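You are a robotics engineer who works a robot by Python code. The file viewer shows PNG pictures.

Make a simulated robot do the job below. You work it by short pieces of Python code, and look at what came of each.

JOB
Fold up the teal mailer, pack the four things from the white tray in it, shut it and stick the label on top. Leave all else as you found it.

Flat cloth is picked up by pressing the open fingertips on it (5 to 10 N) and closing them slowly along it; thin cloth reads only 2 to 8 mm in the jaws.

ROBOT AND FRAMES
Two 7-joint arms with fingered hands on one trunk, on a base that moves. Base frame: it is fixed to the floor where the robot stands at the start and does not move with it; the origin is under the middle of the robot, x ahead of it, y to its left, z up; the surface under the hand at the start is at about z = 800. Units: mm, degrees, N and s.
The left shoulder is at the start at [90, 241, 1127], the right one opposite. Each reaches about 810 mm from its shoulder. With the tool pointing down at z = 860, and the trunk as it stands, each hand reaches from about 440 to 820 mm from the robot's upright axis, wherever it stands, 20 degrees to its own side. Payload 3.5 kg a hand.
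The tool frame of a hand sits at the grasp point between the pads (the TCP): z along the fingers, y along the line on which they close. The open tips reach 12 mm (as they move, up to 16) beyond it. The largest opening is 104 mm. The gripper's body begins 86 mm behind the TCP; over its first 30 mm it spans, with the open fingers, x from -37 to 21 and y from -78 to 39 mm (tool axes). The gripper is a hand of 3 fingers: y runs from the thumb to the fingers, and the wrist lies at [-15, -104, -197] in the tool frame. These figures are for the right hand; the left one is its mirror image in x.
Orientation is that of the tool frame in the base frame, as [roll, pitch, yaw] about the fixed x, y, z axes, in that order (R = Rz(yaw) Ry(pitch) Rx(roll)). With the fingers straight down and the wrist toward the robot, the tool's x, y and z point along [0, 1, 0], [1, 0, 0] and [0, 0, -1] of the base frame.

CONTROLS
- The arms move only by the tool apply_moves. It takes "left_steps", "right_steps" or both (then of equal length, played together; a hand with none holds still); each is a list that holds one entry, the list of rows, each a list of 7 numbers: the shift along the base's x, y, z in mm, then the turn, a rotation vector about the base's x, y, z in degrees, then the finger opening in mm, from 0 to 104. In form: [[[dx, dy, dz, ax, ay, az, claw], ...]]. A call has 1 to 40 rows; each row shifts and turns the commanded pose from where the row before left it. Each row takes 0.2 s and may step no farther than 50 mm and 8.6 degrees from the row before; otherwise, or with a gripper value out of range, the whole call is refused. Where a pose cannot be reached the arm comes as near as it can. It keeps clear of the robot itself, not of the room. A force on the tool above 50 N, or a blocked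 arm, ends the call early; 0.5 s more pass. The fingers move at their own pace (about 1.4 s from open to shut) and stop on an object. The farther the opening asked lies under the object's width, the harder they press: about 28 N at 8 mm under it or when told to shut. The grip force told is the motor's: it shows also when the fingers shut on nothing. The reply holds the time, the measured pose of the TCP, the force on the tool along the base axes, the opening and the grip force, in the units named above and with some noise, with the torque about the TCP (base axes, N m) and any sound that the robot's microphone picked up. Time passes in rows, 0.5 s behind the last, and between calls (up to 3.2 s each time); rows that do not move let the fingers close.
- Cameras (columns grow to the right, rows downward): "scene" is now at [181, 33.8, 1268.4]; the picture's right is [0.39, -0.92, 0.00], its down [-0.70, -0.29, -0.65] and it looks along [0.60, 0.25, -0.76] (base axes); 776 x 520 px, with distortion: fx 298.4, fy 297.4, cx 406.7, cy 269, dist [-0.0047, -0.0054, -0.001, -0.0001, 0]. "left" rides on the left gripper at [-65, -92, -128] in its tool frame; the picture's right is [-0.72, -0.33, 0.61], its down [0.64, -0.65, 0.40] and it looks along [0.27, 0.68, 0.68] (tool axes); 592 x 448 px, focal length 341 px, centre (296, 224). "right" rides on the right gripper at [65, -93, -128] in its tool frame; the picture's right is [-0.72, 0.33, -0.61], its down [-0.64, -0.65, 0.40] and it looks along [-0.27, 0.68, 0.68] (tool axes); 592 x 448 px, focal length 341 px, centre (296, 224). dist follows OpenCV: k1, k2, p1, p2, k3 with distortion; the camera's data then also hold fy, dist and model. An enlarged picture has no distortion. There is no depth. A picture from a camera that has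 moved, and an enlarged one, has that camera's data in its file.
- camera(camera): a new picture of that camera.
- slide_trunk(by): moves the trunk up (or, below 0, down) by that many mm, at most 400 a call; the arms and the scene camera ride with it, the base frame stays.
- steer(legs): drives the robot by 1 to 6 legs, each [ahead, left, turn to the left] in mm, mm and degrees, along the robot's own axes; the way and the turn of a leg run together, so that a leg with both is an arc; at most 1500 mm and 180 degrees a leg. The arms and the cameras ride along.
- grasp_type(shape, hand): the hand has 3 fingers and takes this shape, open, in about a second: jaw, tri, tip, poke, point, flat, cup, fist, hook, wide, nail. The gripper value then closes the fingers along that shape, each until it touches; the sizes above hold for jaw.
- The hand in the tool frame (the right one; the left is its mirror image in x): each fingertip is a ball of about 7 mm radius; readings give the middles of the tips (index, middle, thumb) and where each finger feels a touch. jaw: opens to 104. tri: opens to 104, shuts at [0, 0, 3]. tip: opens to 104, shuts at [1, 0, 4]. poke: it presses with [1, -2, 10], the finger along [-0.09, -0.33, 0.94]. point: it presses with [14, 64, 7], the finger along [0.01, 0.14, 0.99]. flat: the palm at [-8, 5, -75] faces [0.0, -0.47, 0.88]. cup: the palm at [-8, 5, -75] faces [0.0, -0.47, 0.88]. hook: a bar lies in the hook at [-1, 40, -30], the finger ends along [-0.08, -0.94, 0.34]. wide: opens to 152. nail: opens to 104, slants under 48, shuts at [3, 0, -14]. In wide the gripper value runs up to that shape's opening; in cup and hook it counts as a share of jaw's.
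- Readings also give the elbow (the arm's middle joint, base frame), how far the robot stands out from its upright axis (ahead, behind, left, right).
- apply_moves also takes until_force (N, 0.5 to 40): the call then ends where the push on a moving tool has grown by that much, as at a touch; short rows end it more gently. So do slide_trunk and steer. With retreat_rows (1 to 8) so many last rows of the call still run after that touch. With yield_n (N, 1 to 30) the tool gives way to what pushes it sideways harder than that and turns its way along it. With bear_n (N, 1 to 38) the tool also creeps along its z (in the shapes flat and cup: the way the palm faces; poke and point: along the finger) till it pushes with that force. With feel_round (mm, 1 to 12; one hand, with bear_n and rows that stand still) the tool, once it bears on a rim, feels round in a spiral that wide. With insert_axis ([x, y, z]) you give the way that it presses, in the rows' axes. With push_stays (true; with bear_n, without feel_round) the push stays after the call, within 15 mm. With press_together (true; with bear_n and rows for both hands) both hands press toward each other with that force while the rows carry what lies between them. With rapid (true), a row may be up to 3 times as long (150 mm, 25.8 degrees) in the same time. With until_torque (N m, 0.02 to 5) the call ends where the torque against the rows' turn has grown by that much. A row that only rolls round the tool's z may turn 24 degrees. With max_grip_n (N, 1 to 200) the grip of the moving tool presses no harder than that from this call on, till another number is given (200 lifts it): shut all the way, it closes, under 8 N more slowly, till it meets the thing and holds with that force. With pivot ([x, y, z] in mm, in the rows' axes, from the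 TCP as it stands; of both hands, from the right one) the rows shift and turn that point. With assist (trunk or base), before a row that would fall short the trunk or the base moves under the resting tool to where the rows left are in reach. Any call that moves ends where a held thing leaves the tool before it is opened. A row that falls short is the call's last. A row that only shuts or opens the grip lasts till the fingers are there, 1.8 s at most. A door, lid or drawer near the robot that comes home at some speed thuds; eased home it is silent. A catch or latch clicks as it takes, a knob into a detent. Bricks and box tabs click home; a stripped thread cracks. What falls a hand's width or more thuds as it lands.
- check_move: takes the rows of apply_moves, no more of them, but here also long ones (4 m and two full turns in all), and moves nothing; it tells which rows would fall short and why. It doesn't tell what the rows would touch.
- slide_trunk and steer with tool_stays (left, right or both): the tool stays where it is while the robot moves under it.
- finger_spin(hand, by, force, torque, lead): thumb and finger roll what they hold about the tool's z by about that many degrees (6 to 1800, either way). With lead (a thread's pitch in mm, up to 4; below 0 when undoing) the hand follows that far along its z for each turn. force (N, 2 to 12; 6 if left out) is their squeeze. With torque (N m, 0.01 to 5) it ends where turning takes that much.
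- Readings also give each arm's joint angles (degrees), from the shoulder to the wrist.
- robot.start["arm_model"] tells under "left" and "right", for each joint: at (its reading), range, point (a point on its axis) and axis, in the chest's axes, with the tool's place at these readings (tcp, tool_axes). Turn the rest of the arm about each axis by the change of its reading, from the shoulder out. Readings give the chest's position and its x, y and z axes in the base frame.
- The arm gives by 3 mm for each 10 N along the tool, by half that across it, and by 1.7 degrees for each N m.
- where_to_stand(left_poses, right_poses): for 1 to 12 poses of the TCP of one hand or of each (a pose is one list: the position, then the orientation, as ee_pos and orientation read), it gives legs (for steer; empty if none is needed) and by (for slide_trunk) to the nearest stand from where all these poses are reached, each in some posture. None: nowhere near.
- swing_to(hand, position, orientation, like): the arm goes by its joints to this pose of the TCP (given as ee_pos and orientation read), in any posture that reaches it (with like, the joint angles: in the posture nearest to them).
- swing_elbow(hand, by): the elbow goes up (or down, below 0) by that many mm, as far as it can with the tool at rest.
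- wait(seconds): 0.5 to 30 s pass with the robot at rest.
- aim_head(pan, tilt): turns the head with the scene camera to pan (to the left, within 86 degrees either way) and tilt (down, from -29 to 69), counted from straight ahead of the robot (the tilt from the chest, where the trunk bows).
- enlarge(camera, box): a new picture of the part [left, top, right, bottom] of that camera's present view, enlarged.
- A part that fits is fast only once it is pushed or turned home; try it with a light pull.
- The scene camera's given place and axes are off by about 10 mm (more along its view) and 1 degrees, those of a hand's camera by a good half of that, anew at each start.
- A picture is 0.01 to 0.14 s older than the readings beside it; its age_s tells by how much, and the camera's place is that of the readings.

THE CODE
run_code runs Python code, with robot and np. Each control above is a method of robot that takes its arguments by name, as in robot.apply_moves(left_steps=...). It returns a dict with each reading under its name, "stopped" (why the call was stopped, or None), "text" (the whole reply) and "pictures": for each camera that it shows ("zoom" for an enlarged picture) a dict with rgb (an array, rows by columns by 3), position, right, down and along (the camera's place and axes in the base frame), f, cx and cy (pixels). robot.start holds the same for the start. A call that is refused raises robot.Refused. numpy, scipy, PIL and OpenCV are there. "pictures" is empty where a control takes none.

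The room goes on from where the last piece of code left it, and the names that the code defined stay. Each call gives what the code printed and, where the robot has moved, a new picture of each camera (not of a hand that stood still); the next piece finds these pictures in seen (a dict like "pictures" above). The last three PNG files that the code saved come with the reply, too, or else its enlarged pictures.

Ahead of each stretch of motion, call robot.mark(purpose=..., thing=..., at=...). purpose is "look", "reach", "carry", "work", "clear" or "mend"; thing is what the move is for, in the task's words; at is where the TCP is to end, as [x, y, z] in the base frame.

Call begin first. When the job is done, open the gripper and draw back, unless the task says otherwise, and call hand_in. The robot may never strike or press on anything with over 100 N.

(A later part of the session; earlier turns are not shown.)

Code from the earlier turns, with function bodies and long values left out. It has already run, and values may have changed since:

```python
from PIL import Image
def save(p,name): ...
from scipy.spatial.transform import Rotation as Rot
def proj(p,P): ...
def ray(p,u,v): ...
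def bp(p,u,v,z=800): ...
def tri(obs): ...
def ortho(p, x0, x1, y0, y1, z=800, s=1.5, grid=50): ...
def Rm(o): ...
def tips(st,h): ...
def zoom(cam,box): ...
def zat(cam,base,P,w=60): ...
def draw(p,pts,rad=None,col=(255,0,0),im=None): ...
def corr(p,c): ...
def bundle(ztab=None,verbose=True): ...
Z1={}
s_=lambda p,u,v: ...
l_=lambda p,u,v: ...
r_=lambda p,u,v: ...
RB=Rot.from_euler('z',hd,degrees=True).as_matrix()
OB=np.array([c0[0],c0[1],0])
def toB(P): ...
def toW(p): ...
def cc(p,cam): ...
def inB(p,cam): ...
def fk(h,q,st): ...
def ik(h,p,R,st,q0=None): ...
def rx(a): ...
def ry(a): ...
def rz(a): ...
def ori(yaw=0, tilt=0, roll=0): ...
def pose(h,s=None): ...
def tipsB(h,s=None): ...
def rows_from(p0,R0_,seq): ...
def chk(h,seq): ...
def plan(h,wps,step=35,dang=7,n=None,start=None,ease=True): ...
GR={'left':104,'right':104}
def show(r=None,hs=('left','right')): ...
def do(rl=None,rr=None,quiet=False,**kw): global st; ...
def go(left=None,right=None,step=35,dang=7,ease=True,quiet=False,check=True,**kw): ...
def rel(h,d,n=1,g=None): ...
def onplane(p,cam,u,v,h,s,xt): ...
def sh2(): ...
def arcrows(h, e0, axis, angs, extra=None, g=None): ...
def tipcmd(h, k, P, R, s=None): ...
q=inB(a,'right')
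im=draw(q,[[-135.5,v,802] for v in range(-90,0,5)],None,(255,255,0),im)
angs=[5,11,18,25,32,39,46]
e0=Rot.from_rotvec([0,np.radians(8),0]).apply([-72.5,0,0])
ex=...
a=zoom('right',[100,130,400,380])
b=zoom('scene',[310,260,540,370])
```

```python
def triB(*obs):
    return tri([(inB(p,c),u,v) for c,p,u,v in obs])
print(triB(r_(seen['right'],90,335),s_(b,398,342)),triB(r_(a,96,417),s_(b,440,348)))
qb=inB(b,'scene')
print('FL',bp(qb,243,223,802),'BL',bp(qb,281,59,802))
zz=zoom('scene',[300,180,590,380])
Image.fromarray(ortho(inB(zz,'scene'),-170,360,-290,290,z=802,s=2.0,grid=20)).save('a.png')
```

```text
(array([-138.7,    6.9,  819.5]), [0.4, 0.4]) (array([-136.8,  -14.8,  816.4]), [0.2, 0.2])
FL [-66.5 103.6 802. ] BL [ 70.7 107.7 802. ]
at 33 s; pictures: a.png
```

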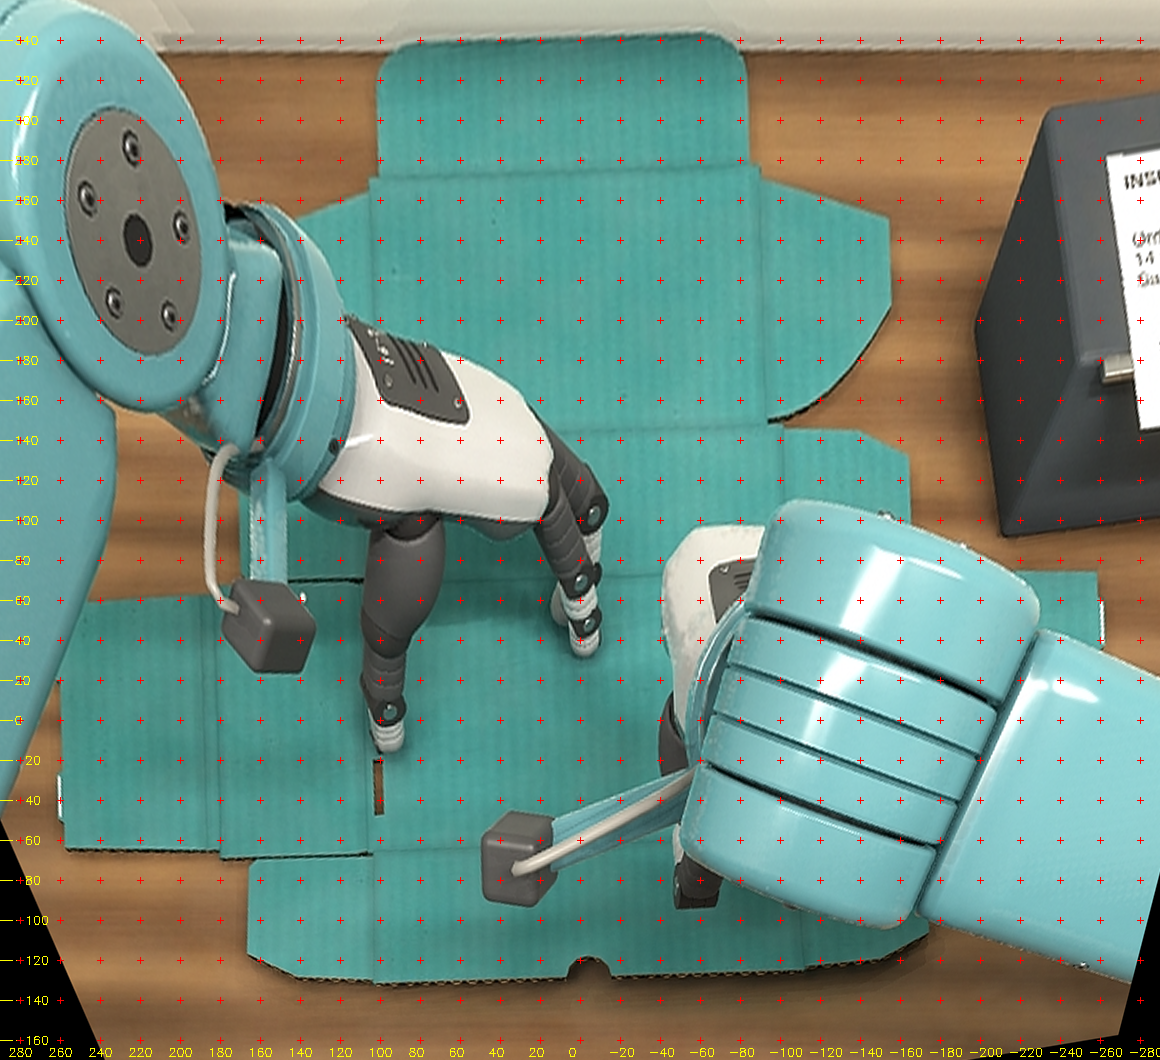

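```python
robot.mark(purpose='mend',thing='front wall of the mailer',at=toW([-110,-50,822]).tolist())
R=ori(0,8)
go(right=[([-104,-50,848],R,50),([-110,-50,826],R,75)],step=18); sh2()
robot.mark(purpose='work',thing='front wall of the mailer',at=toW([0,-50,865]).tolist())
def wallpt(hu,hz,th,r,off=8.5,sg=-1):
    t=np.radians(th); return np.array([hu+sg*(r*np.cos(t)+off*np.sin(t)), hz+r*np.sin(t)-off*np.cos(t)])
w=[[-148,-50,809.5],[-130,-50,808.8]]+[[*wallpt(-62,801,t,58)[:1],-50,wallpt(-62,801,t,58)[1]] for t in (18,35,50,65,80,95,110)]
print(np.array(w))
go(right=[(tipcmd('right',2,p,R),R,75) for p in w],step=9)
st=robot.wait(seconds=1); show(hs=['right'])
b=zoom('scene',[310,240,540,370]); save(b,'b.png')
```

```text
right tcp [-110.2  -50.8  825.7] z [0.14, 0.01, -0.99] y [0.99, -0.0, 0.14] F [ 0.7 -1.   1. ] w 68.3 g 0.1 tips [[-67.9, -50.3, 827.2], [-120.9, -60.6, 871.8], [-154.3, -51.0, 818.2]]
  > left_still pressing with: 15
  > left_touch: [-, [8.4, 52.4, 11.8], [-2.3, -62.1, 8.6]]
  > right joints allow a turn about the tool's z of: [20.0, -260.0]
tipsT [[0.5, 42.1, 4.5], [-9.6, -4.1, -47.2], [-0.3, -44.7, 1.2]] [[-6.2, 52.1, 4.2], [10.8, 51.5, 4.9], [0.7, -55.8, 1.9]]
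[[-148.   -50.   809.5]
 [-130.   -50.   808.8]
 [-119.8  -50.   810.8]
 [-114.4  -50.   827.3]
 [-105.8  -50.   840. ]
 [ -94.2  -50.   850. ]
 [ -80.4  -50.   856.6]
 [ -65.4  -50.   859.5]
 [ -50.2  -50.   858.4]]
right tcp [ -7.7 -48.8 864. ] z [0.14, -0.0, -0.99] y [0.99, 0.0, 0.14] F [-4.5  1.8 -0.8] w 75.2 g 0.0 tips [[37.6, -49.5, 865.8], [-18.4, -58.2, 910.2], [-53.5, -49.3, 854.6]]
  > left_still pressing with: 15
  > left_touch: [-, [8.2, 51.3, 12.9], [-2.3, -61.4, 8.4]]
  > right_touch: [-, -, [0.2, -41.2, 4.9]]
  > right joints allow a turn about the tool's z of: [130.0, -160.0]
right tcp [ -7.4 -48.8 864.3] z [0.14, -0.0, -0.99] y [0.99, 0.0, 0.14] F [-3.9  1.1 -1.5] w 74.6 g 0.0 tips [[37.9, -49.5, 866.1], [-18.1, -58.1, 910.5], [-51.2, -48.1, 855.4]]
  > left_mean force: [0.09, -0.84, 15.67]
  > left_still pressing with: 15
  > left_touch: [-, [8.2, 51.4, 11.4], [-2.3, -61.6, 9.3]]
  > right_mean force: [-3.82, 1.72, -0.62]
  > right_touch: [-, -, [0.1, -40.1, 5.4]]
at 39 s; pictures: scene, right, b.png
```

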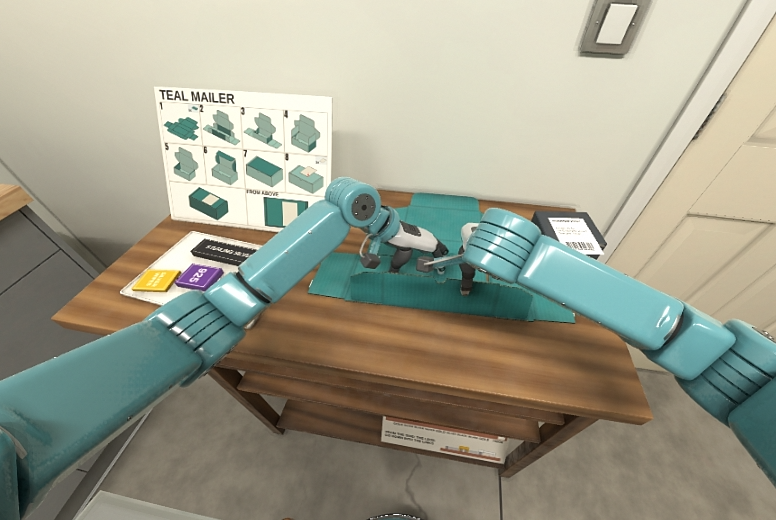

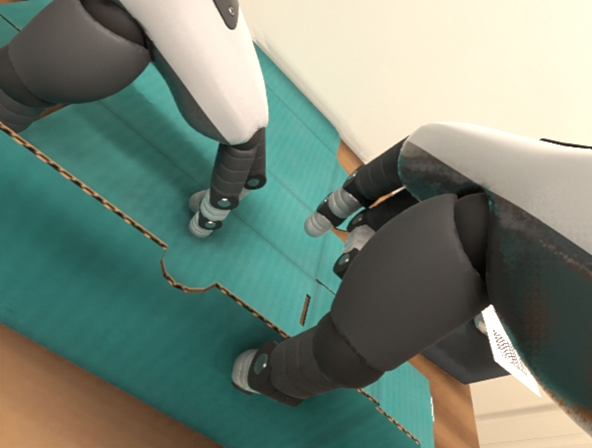

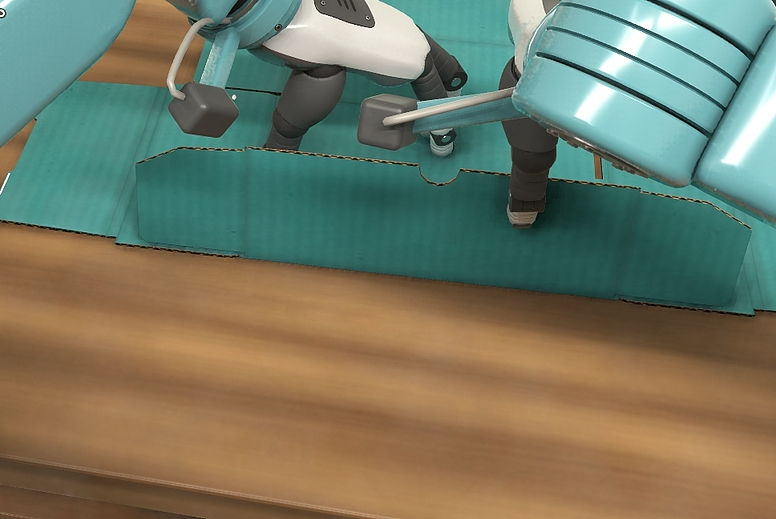

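```python
def wall_angle(p,cam,u,v,hu=-63,hz=801.5,r=72.5,slope=-0.031):
    o,d=ray(inB(p,cam),u,v)
    ts=np.linspace(50,900,8500); P=o+ts[:,None]*d; du=P[:,0]-(hu+slope*P[:,1]); dz=P[:,2]-hz
    f=np.hypot(du,dz)-r; i=np.where(f[:-1]*f[1:]<0)[0]
    return [(round(float(np.degrees(np.arctan2(dz[j],-du[j]))),1),P[j].round(1).tolist()) for j in i]
print(wall_angle(b,'scene',419,165),wall_angle(b,'scene',246,148))
qb=inB(b,'scene'); print('hinge bottom',bp(qb,240,257,800),bp(qb,620,300,800))
p=wallpt(-62,801,86,58)
go(right=[(tipcmd('right',2,[p[0],-50,p[1]],R),R,75)],step=7,quiet=True)
st=robot.wait(seconds=0.6); show(hs=['right'])
b=zoom('scene',[310,240,540,370]); save(b,'b.png')
```

```text
[(108.8, [-39.9, 9.6, 870.1]), (167.0, [7.3, 10.0, 817.8])] [(107.9, [-43.9, 103.7, 870.5]), (168.0, [4.3, 116.7, 816.5])]
hinge bottom [-65.8 105.8 800. ] [ -59.  -111.6  800. ]
right tcp [-29.5 -51.1 867.5] z [0.14, 0.0, -0.99] y [0.99, -0.0, 0.14] F [-1.7  0.3 -0.4] w 75.6 g 0.1 tips [[15.8, -52.1, 869.4], [-40.3, -60.9, 913.6], [-73.2, -50.2, 858.6]]
  > left_mean force: [0.37, -0.87, 16.02]
  > left_still pressing with: 15
  > left_touch: [-, [8.5, 51.5, 12.0], [-1.9, -62.0, 9.2]]
  > right_mean force: [-1.23, 0.4, -0.12]
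  > right_touch: [-, -, [0.9, -39.2, 1.9]]
at 41 s; pictures: scene, right, b.png
```

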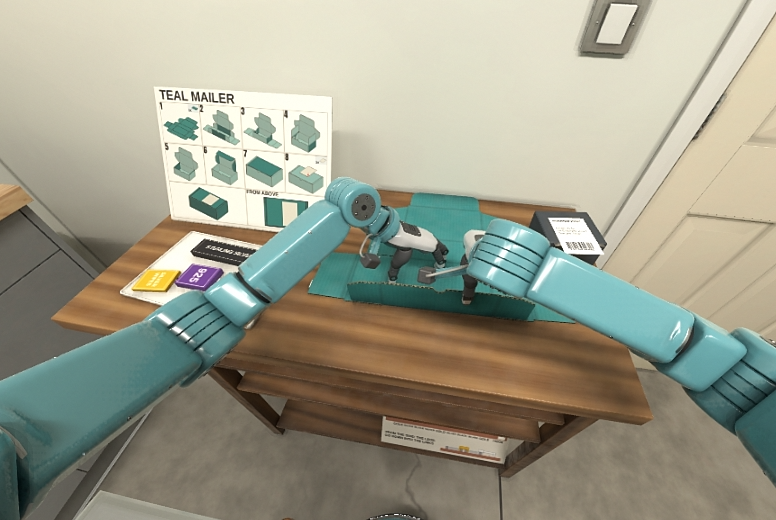

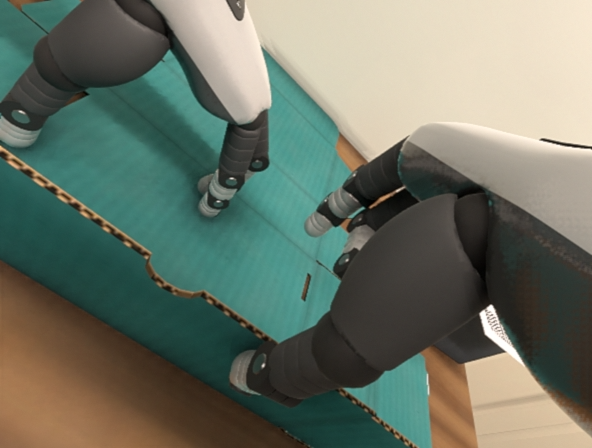

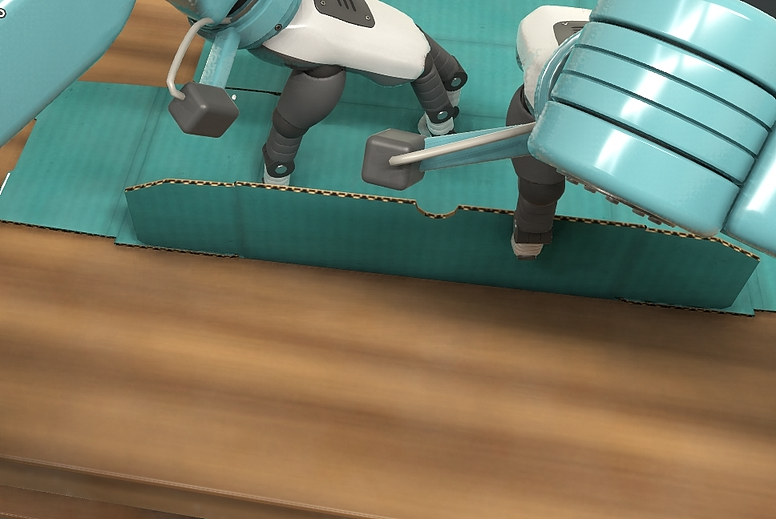

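```python
print(wall_angle(b,'scene',416,201),wall_angle(b,'scene',236,182))
def wp(t,r=58,v=-50): p=wallpt(-62,801,t,r); return [p[0],v,p[1]]
go(right=[(tipcmd('right',2,wp(t),R),R,75) for t in (100,112,124)],step=9,quiet=True)
b0=zoom('scene',[310,240,540,370]); show(hs=['right','left'])
robot.mark(purpose='clear',thing='front wall of the mailer',at=toW([-35,-70,905]).tolist())
go(right=[(tipcmd('right',2,p,R),R,75) for p in (wp(105),wp(86),[-78,-55,875],[-72,-65,895])],step=14)
b=zoom('scene',[310,240,540,370]); save(b0,'a.png');save(b,'b.png')
```

```text
[(86.0, [-68.3, 8.6, 873.9]), (-166.1, [7.0, 9.1, 784.1])] [(85.9, [-71.4, 102.8, 873.8]), (-165.9, [3.4, 124.5, 783.8])]
right tcp [  5.3 -50.1 864.1] z [0.13, 0.0, -0.99] y [0.99, 0.0, 0.13] F [-3.8 -1.  -0.5] w 76.0 g 0.1 tips [[50.6, -50.7, 865.6], [-5.1, -59.7, 910.3], [-39.7, -49.7, 855.0]]
left tcp [ 11.4  44.3 813.1] z [0.02, -0.02, -1.0] y [0.5, -0.87, 0.02] F [ 0.9 -0.1 15.4] w 89.0 g 0.7 tips [[32.0, -4.0, 810.0], [46.8, 4.7, 810.1], [-15.8, 93.0, 809.9]]
  > left_still pressing with: 15
  > left_touch: [-, [8.0, 51.9, 12.6], [-1.8, -62.0, 9.3]]
  > right_touch: [-, -, [0.6, -41.6, 6.4]]
  > right joints allow a turn about the tool's z of: [120.0, -150.0]
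right tcp [-25.4 -65.5 904.6] z [0.14, -0.0, -0.99] y [0.99, 0.0, 0.14] F [ 0.6 -0.2 -0.5] w 77.1 g 0.0 tips [[19.9, -66.3, 906.3], [-36.1, -75.0, 950.8], [-70.0, -65.7, 895.5]]
  > left_still pressing with: 15
  > left_touch: [-, [8.0, 51.9, 13.2], [-3.0, -62.1, 9.0]]
  > right joints allow a turn about the tool's z of: [100.0, -220.0]
at 45 s; pictures: scene, right, a.png, b.png
```

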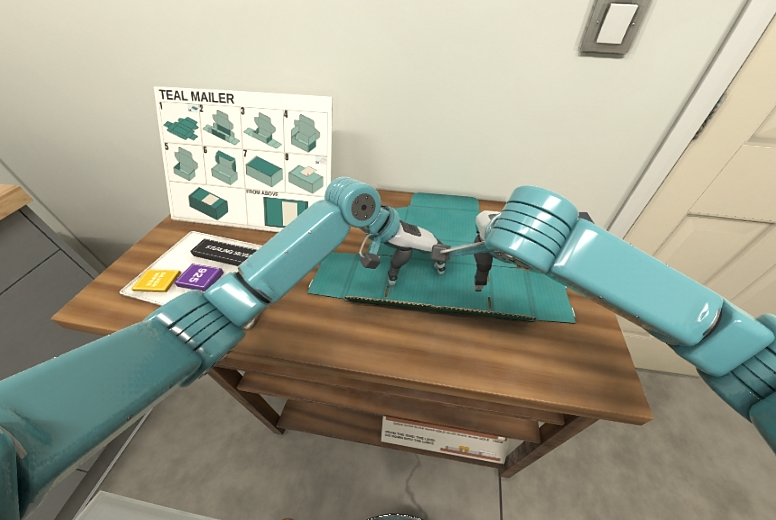

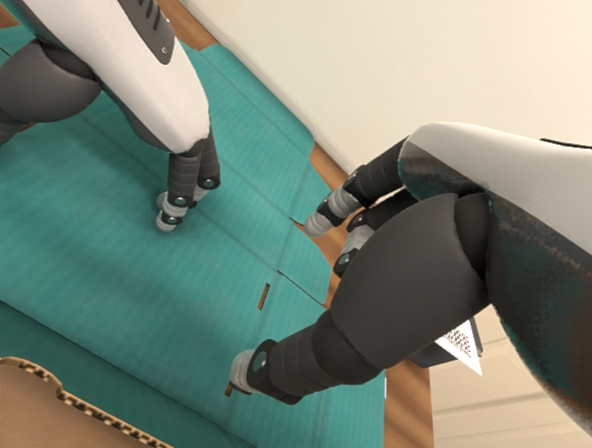

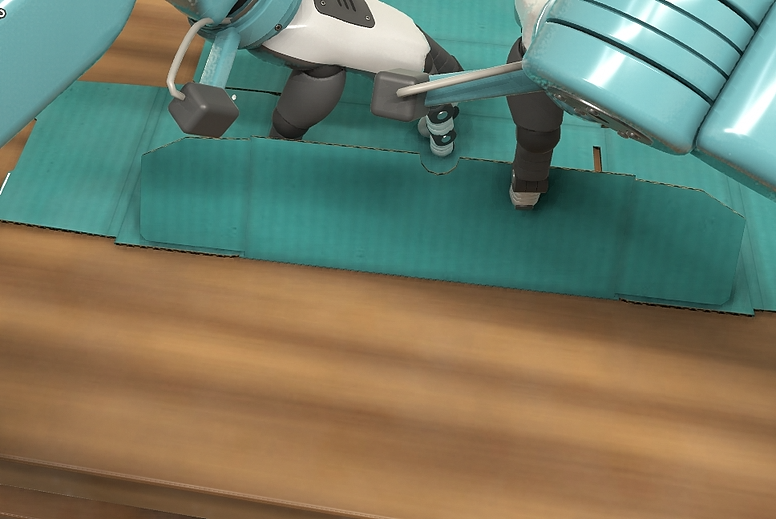

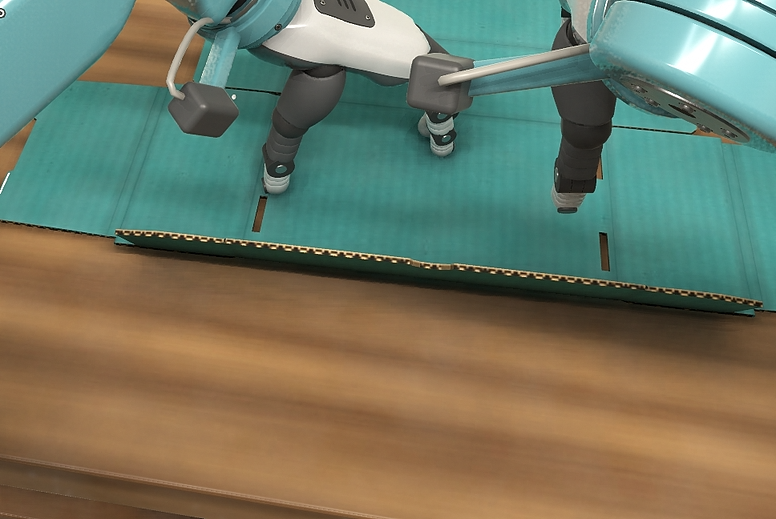

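```python
print('max',wall_angle(b0,'scene',421,153),wall_angle(b0,'scene',251,137))
print('rest',wall_angle(b,'scene',411,261),wall_angle(b,'scene',228,241))
st=robot.wait(seconds=3)
b2=zoom('scene',[310,240,540,370]); 
Image.fromarray(np.vstack([b['rgb'][200:340],b2['rgb'][200:340]])).resize((1552,560)).save('a.png')
c=zoom('right',[0,290,230,447]); save(c,'b.png')
```

```text
max [(122.9, [-23.9, 9.3, 862.4]), (151.5, [0.4, 9.5, 836.1])] [(120.4, [-29.6, 104.2, 864.1]), (154.3, [-1.1, 111.6, 832.9])]
rest [(59.9, [-99.5, 7.2, 864.3]), (-133.1, [-13.7, 7.4, 748.6])] [(59.7, [-102.7, 100.3, 864.2]), (-132.9, [-17.6, 126.9, 748.4])]
at 48 s; pictures: scene, a.png, b.png
```

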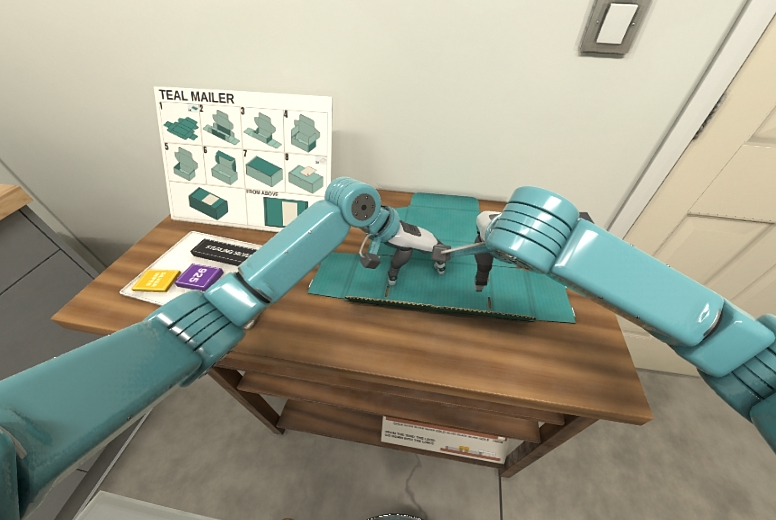

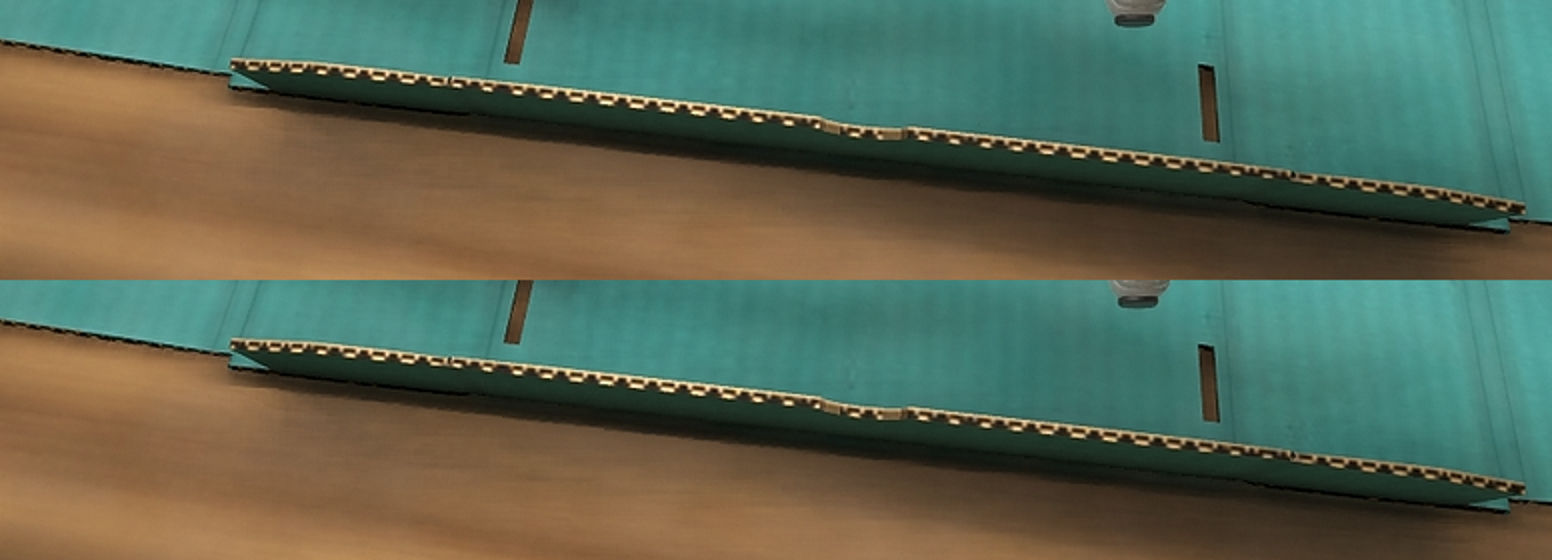

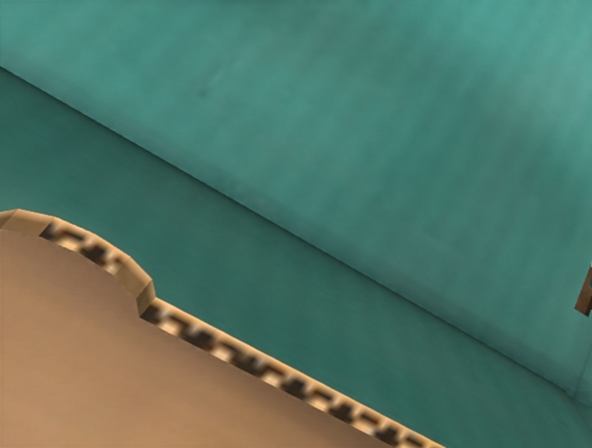

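```python
robot.mark(purpose='work',thing='teal mailer (draw it nearer)',at=toW([-50,44,813]).tolist())
rows=rel('left',[0,0,0],2)
for d in [3,6,9,11,11,10,8,5]:
    r_1=rel('left',[-d,0,0],1)[0]; r_1[5]=-1.75*d/63; rows.append(r_1)
rows+=rel('left',[2,0,0],1)
do(rl=rows,bear_n=8)
zz=zoom('scene',[290,190,600,400])
Image.fromarray(ortho(inB(zz,'scene'),-230,310,-290,290,z=802,s=2.0,grid=20)).save('a.png')
```

```text
left tcp [-49.1  46.9 813.6] z [0.02, -0.02, -1.0] y [0.47, -0.88, 0.03] F [ 2.1 -0.2 10.3] w 93.8 g 0.0 tips [[-29.9, -2.0, 811.0], [-14.9, 6.0, 810.8], [-74.7, 93.1, 807.7]]
  > left_touch: [-, [7.4, 54.3, 12.3], [-1.0, -52.5, 8.1]]
  > left joints allow a turn about the tool's z of: [110.0, -70.0]
at 51 s; pictures: scene, left, a.png
```

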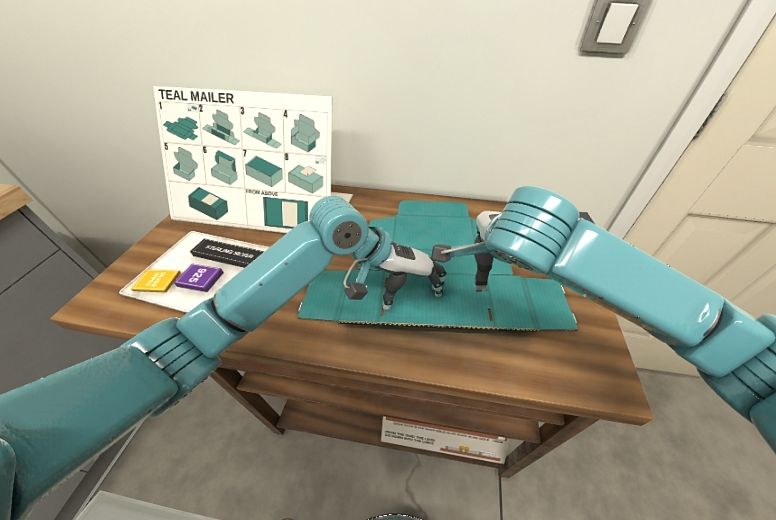

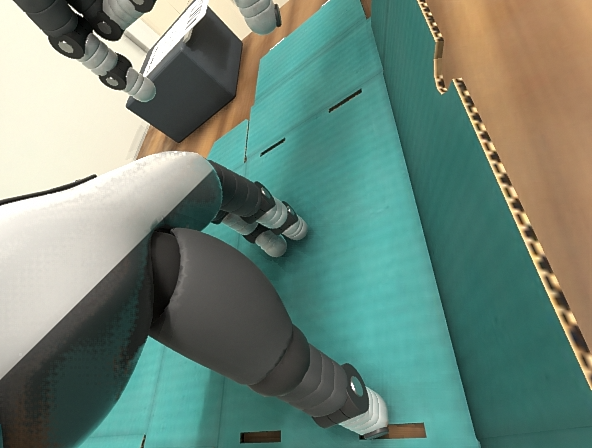

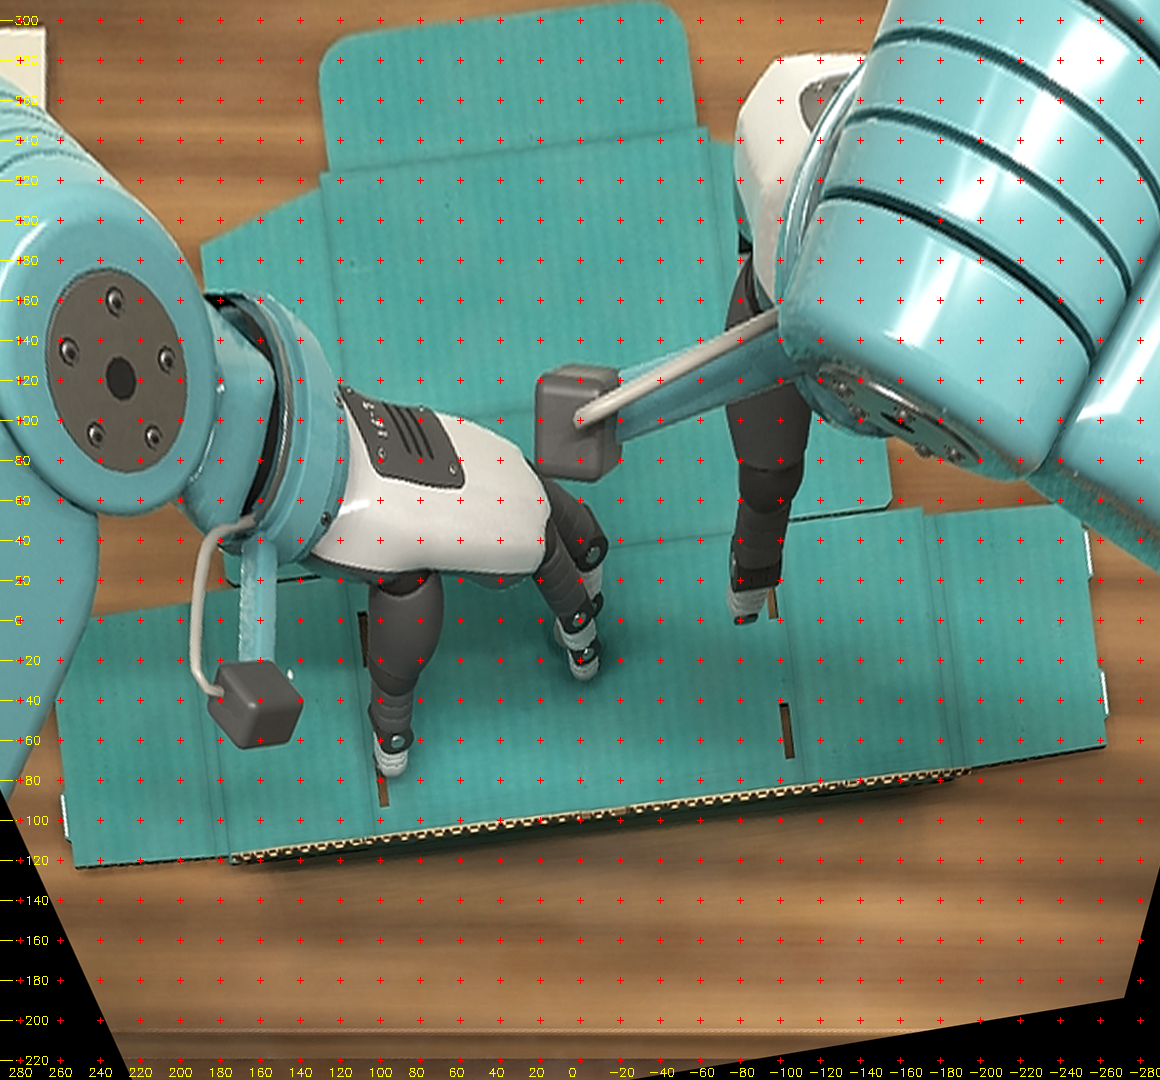

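```python
RT=RB.copy(); OT=OB.copy()
FR=np.array([0,0,0.])
def setframe(u,v,ang):
    global RB,OB,FR
    RB=RT@rz(ang); OB=OT+RT@np.array([u,v,0.]); FR=np.array([u,v,ang])
def moveframe(du,dv,da):
    p=FR[:2]+(rz(FR[2])@np.array([du,dv,0]))[:2]; setframe(p[0],p[1],FR[2]+da); print('frame',FR)
def B2T(p): return (toW(p)-OT)@RT
def T2B(p): return toB(np.asarray(p,float)@RT.T+OT)
setframe(-32.6,2.1,6.6)
def fy(g): return g/2+7.3
def ftip(h,P,R,g,k=0):
    # TCP for jaw shape: k=0 index, 1 middle, 2 thumb, 3 between index and middle
    sx=1 if h=='right' else -1
    t=[[6*sx,fy(g),3.5],[-11*sx,fy(g),4],[0,-fy(g)-0.6,2.7],[-2.5*sx,fy(g),3.8]][k]
    return np.array(P,float)-R@np.array(t)
RA=ori(28,0,-72)
pl,_=pose('left'); print(pl)
seqL=[(pl+[0,5,50],ori(-66),104),([20,120,915],ori(-20,0,-35),104),(ftip('left',[215,185,880],RA,104),RA,104)]
print(chk('left',seqL+[(ftip('left',[215,128,860],RA,104),RA,104),(ftip('left',[75,128,950],ori(15,0,-72),104),ori(15,0,-72),104),(ftip('left',[-60,128,875],ori(5,0,-72),104),ori(5,0,-72),104)]))
Rr_=ori(0,3)
print(chk('right',[(ftip('right',[-80,-55,872],Rr_,65,3),Rr_,65),(ftip('right',[-125,-55,828],Rr_,65,3),Rr_,65)]))
for t in ([0,0,0],[0,39,-116],[0,20,-160],[15,-104,-197],[-65,-92,-128]): print(B2T(ftip('left',[215,185,880],RA,104)+RA@np.array(t)))
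qc=inB(Z1['C'],'scene'); 
print('card corner',B2T(bp(qc,665,512,800)))
```

```text
[-11.3  46.4 813.6]
every row is in reach
left fingertips at the last pose, as now bent (base frame): [[516.0, 362.0, 869.0], [516.0, 367.0, 853.0], [411.0, 364.0, 864.0]]
every row is in reach
right fingertips at the last pose, as now bent (base frame): [[448.0, 188.0, 829.0], [396.0, 185.0, 877.0], [358.0, 197.0, 825.0]]
[108.  181.2 875.4]
[ 77.4 294.1 911.2]
[ 38.  317.8 924.8]
[-86.7 280.2 922. ]
[-25.5 212.6 976.7]
card corner [107.1 269.1 800. ]
at 51 s; pictures: scene
```

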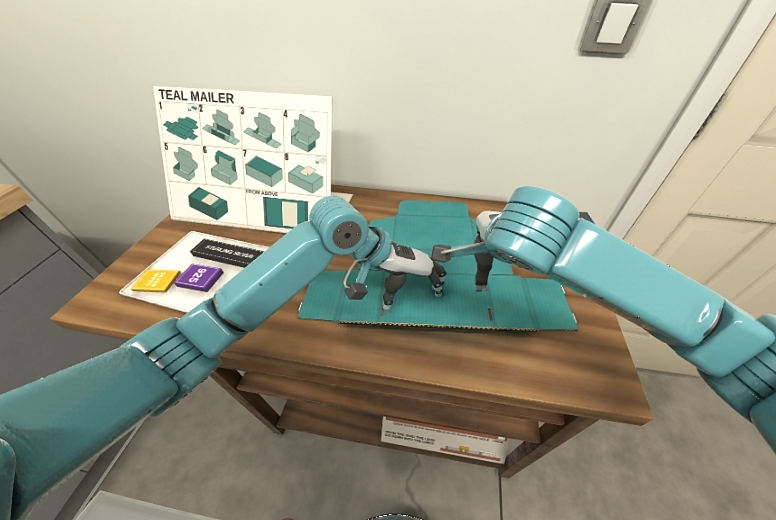

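```python
st=robot.grasp_type(shape='jaw',hand='right'); GR['right']=104
seqL[-1]=(ftip('left',[203,182,880],RA,104),RA,104)
robot.mark(purpose='reach',thing='lid wing and front wall of the mailer',at=toW(seqL[-1][0]).tolist())
go(left=seqL,right=[(ftip('right',[-60,-58,895],Rr_,75,3),Rr_,75),(ftip('right',[-82,-55,860],Rr_,65,3),Rr_,65)])
robot.mark(purpose='work',thing='front wall of the mailer (tilt the lid up)',at=toW(ftip('right',[-122,-55,829],Rr_,65,3)).tolist())
go(right=[(ftip('right',p,Rr_,65,3),Rr_,65) for p in ([-90,-55,851],[-103,-55,843],[-115,-55,834],[-122,-55,826])],step=7)
zz=zoom('scene',[290,170,600,390]); save(zz,'a.png')
```

```text
left tcp [146.3 158.2 872.3] z [0.44, -0.84, -0.3] y [0.89, 0.46, 0.0] F [0.5 0.2 0.2] w 97.6 g 0.1 tips [[198.5, 178.1, 877.1], [198.7, 185.8, 860.8], [94.4, 129.1, 871.7]]
right tcp [-124.3  -50.5  862.7] z [0.05, -0.01, -1.0] y [1.0, 0.0, 0.05] F [-0.1 -0.7 -0.2] w 65.5 g 0.1 tips [[-84.3, -44.4, 861.3], [-84.5, -61.3, 861.2], [-165.0, -50.3, 856.8]]
  > left joints allow a turn about the tool's z of: [100.0, -150.0]
  > right joints allow a turn about the tool's z of: [10.0, -260.0]
right tcp [-160.6  -54.3  828.2] z [0.06, 0.0, -1.0] y [1.0, 0.0, 0.06] F [ 0.4 -0.1  1.4] w 65.9 g 0.1 tips [[-120.5, -48.2, 826.9], [-120.4, -66.0, 825.5], [-201.2, -54.1, 822.2]]
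  > right_touch: [-, [-11.1, 39.1, 11.9], -]
  > right joints allow a turn about the tool's z of: [10.0, -270.0]
at 60 s; pictures: scene, right, left, a.png
```

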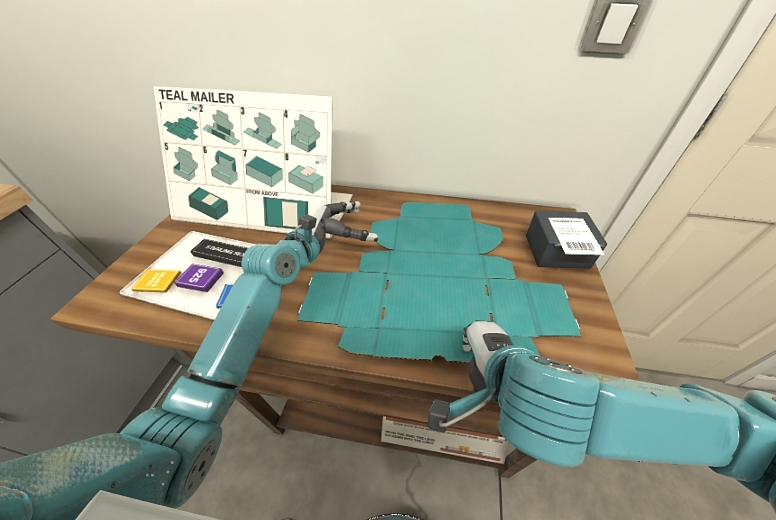

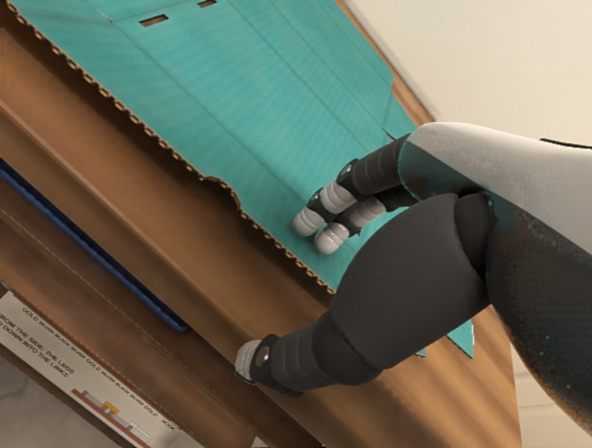

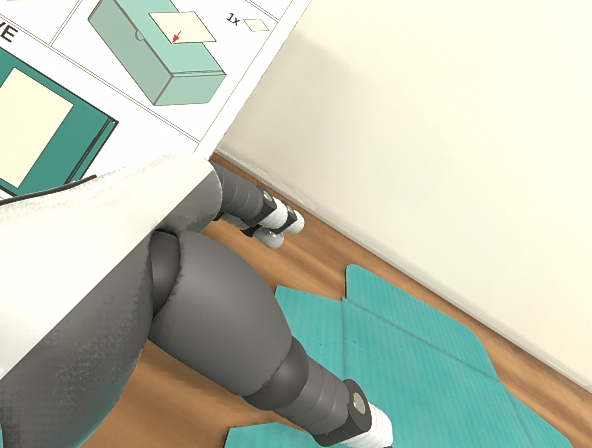

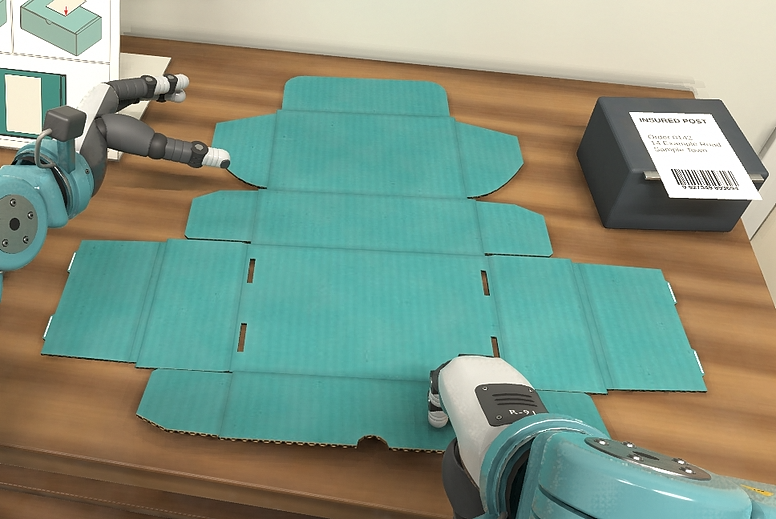

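```python
lp=seen['left']
print(triB(l_(lp,278,286),s_(zz,216,122)),triB(l_(lp,343,299),s_(zz,275,111)),triB(l_(lp,226,428),s_(zz,190,196)))
st=robot.wait(seconds=0.8); show(hs=['right'])
Image.fromarray(ortho(inB(zz,'scene'),-170,350,-290,290,z=802,s=1.8,grid=20)).save('a.png')
```

```text
(array([234.6, 156.4, 801.9]), [0.5, 0.5]) (array([257.7,  93.9, 802.9]), [0.2, 0.2]) (array([114.4, 167. , 804.9]), [1.2, 1.2])
right tcp [-160.3  -53.9  828.1] z [0.06, 0.0, -1.0] y [1.0, 0.0, 0.06] F [0.2 0.4 1.4] w 65.2 g 0.1 tips [[-120.3, -47.7, 826.8], [-121.3, -65.0, 825.7], [-200.9, -53.7, 822.1]]
  > left_mean force: [-0.07, -0.41, 0.07]
  > right_mean force: [0.53, -0.26, 1.28]
  > right_touch: [-, [-11.1, 38.8, 13.2], -]
at 62 s; pictures: scene, a.png
```

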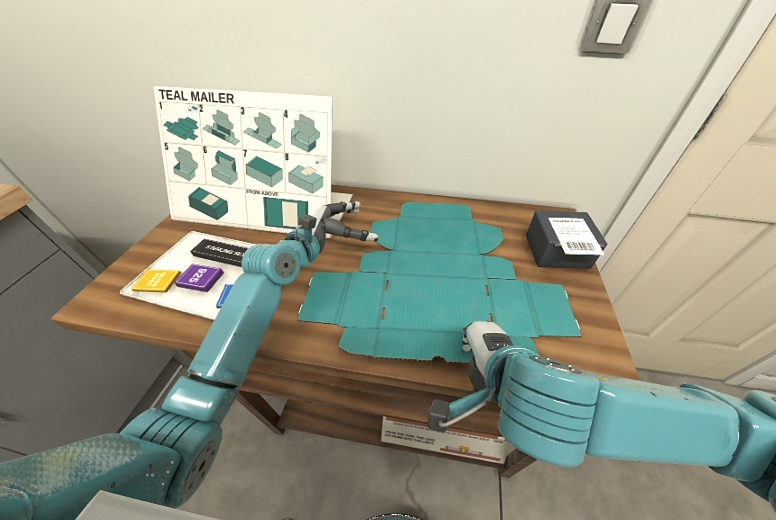

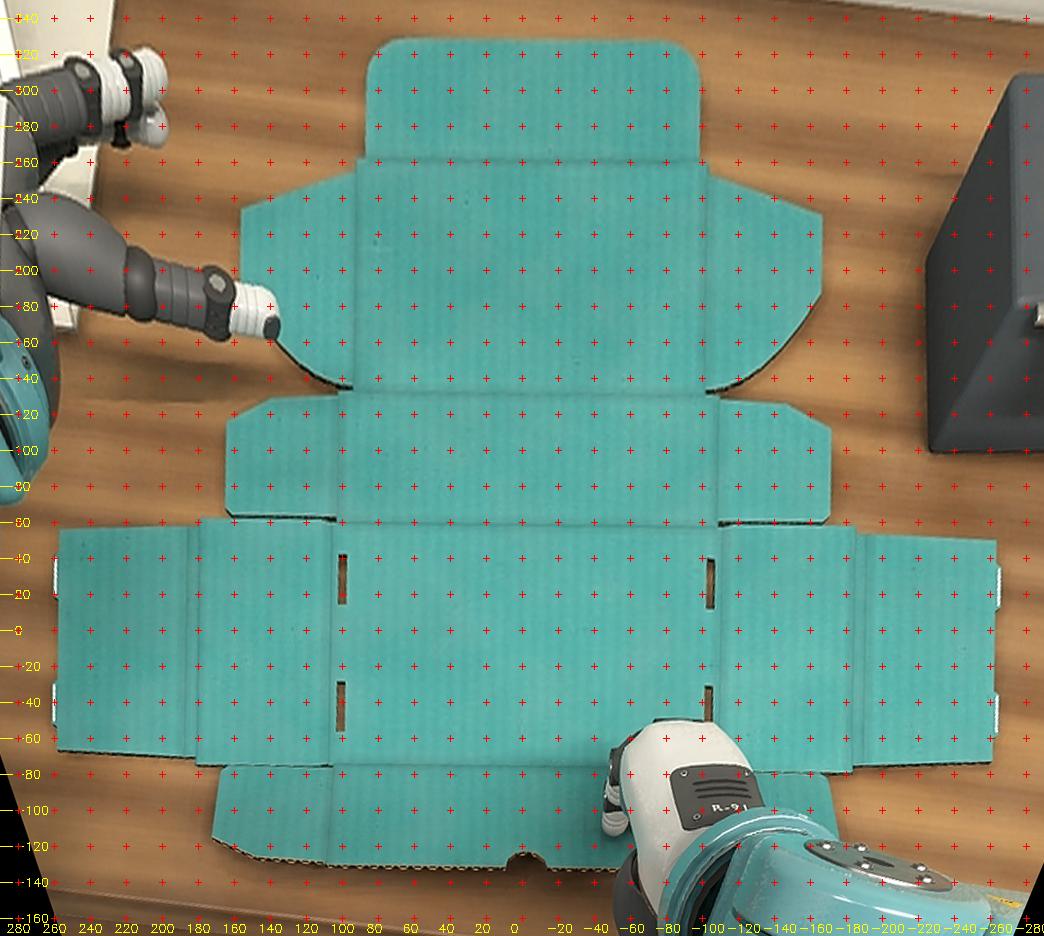

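```python
do(rr=rel('right',[-3,0,-19],6),until_force=4)
zz=zoom('scene',[290,170,600,390]); save(zz,'a.png')
lp=robot.camera(camera='left')['pictures']['left']; save(lp,'b.png')
```

```text
STOPPED: stopped in row 6 (right hand): the force on the tool changed by as much as was asked; the commanded pose now lies on the row's line, as far along as the tool got
right tcp [-163.   -53.7  812.7] z [0.06, 0.0, -1.0] y [1.0, 0.0, 0.06] F [-0.2  0.3  2.3] w 65.5 g 0.0 tips [[-123.0, -47.6, 811.5], [-124.0, -64.9, 810.3], [-203.6, -53.5, 806.7]]
  > right_touch: [-, [-9.5, 38.6, 12.3], -]
  > right joints allow a turn about the tool's z of: [10.0, -270.0]
  > stopped in row 6 (right hand): the force on the tool changed by as much as was asked; the commanded pose now lies on the row's line, as far along as the tool got
at 67 s; pictures: scene, right, a.png, b.png
```

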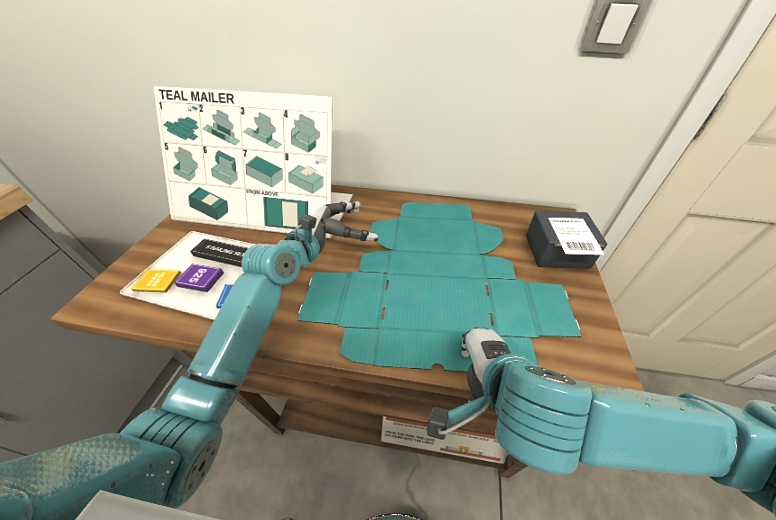

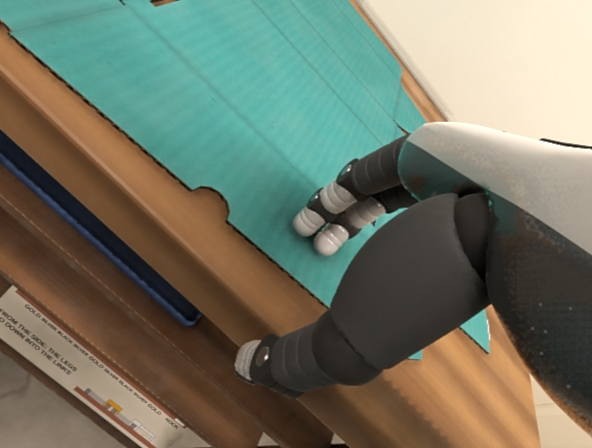

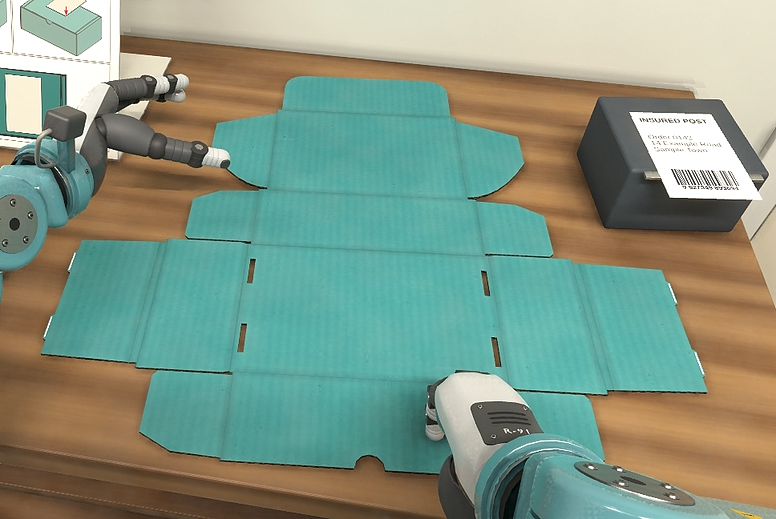

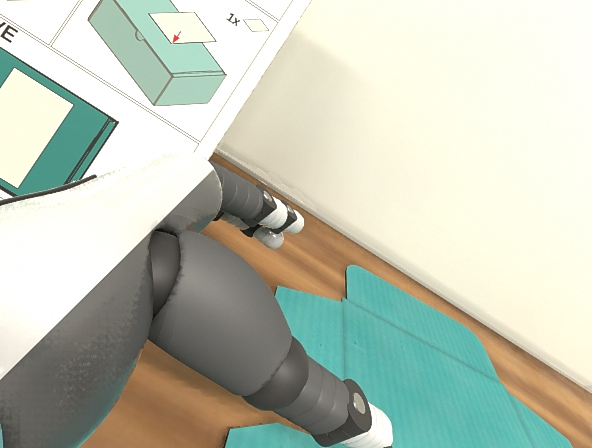

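```python
moveframe(-8.3,-2.2,-0.65)
Rp=ori(0,28)
robot.mark(purpose='reach',thing='front wall of the mailer',at=toW([-97,-33,846]).tolist())
go(right=[(ftip('right',[-110,-53,835],ori(0,8),65,3),ori(0,8),65),(ftip('right',[-92,-50,853],ori(0,16),60,3),ori(0,16),60),([-99,-33,846],Rp,40)],step=10,dang=5)
zz=zoom('scene',[300,260,560,390]); save(zz,'a.png')
```

```text
frame [-40.6  -1.    5.9]
right tcp [-99.4 -33.3 845.6] z [0.46, 0.01, -0.89] y [0.89, -0.0, 0.46] F [-0.3  0.2  0.9] w 40.8 g 0.1 tips [[-73.5, -27.5, 854.6], [-74.1, -44.0, 854.7], [-122.1, -33.7, 829.9]]
  > right joints allow a turn about the tool's z of: [60.0, -110.0]
at 70 s; pictures: scene, right, a.png
```

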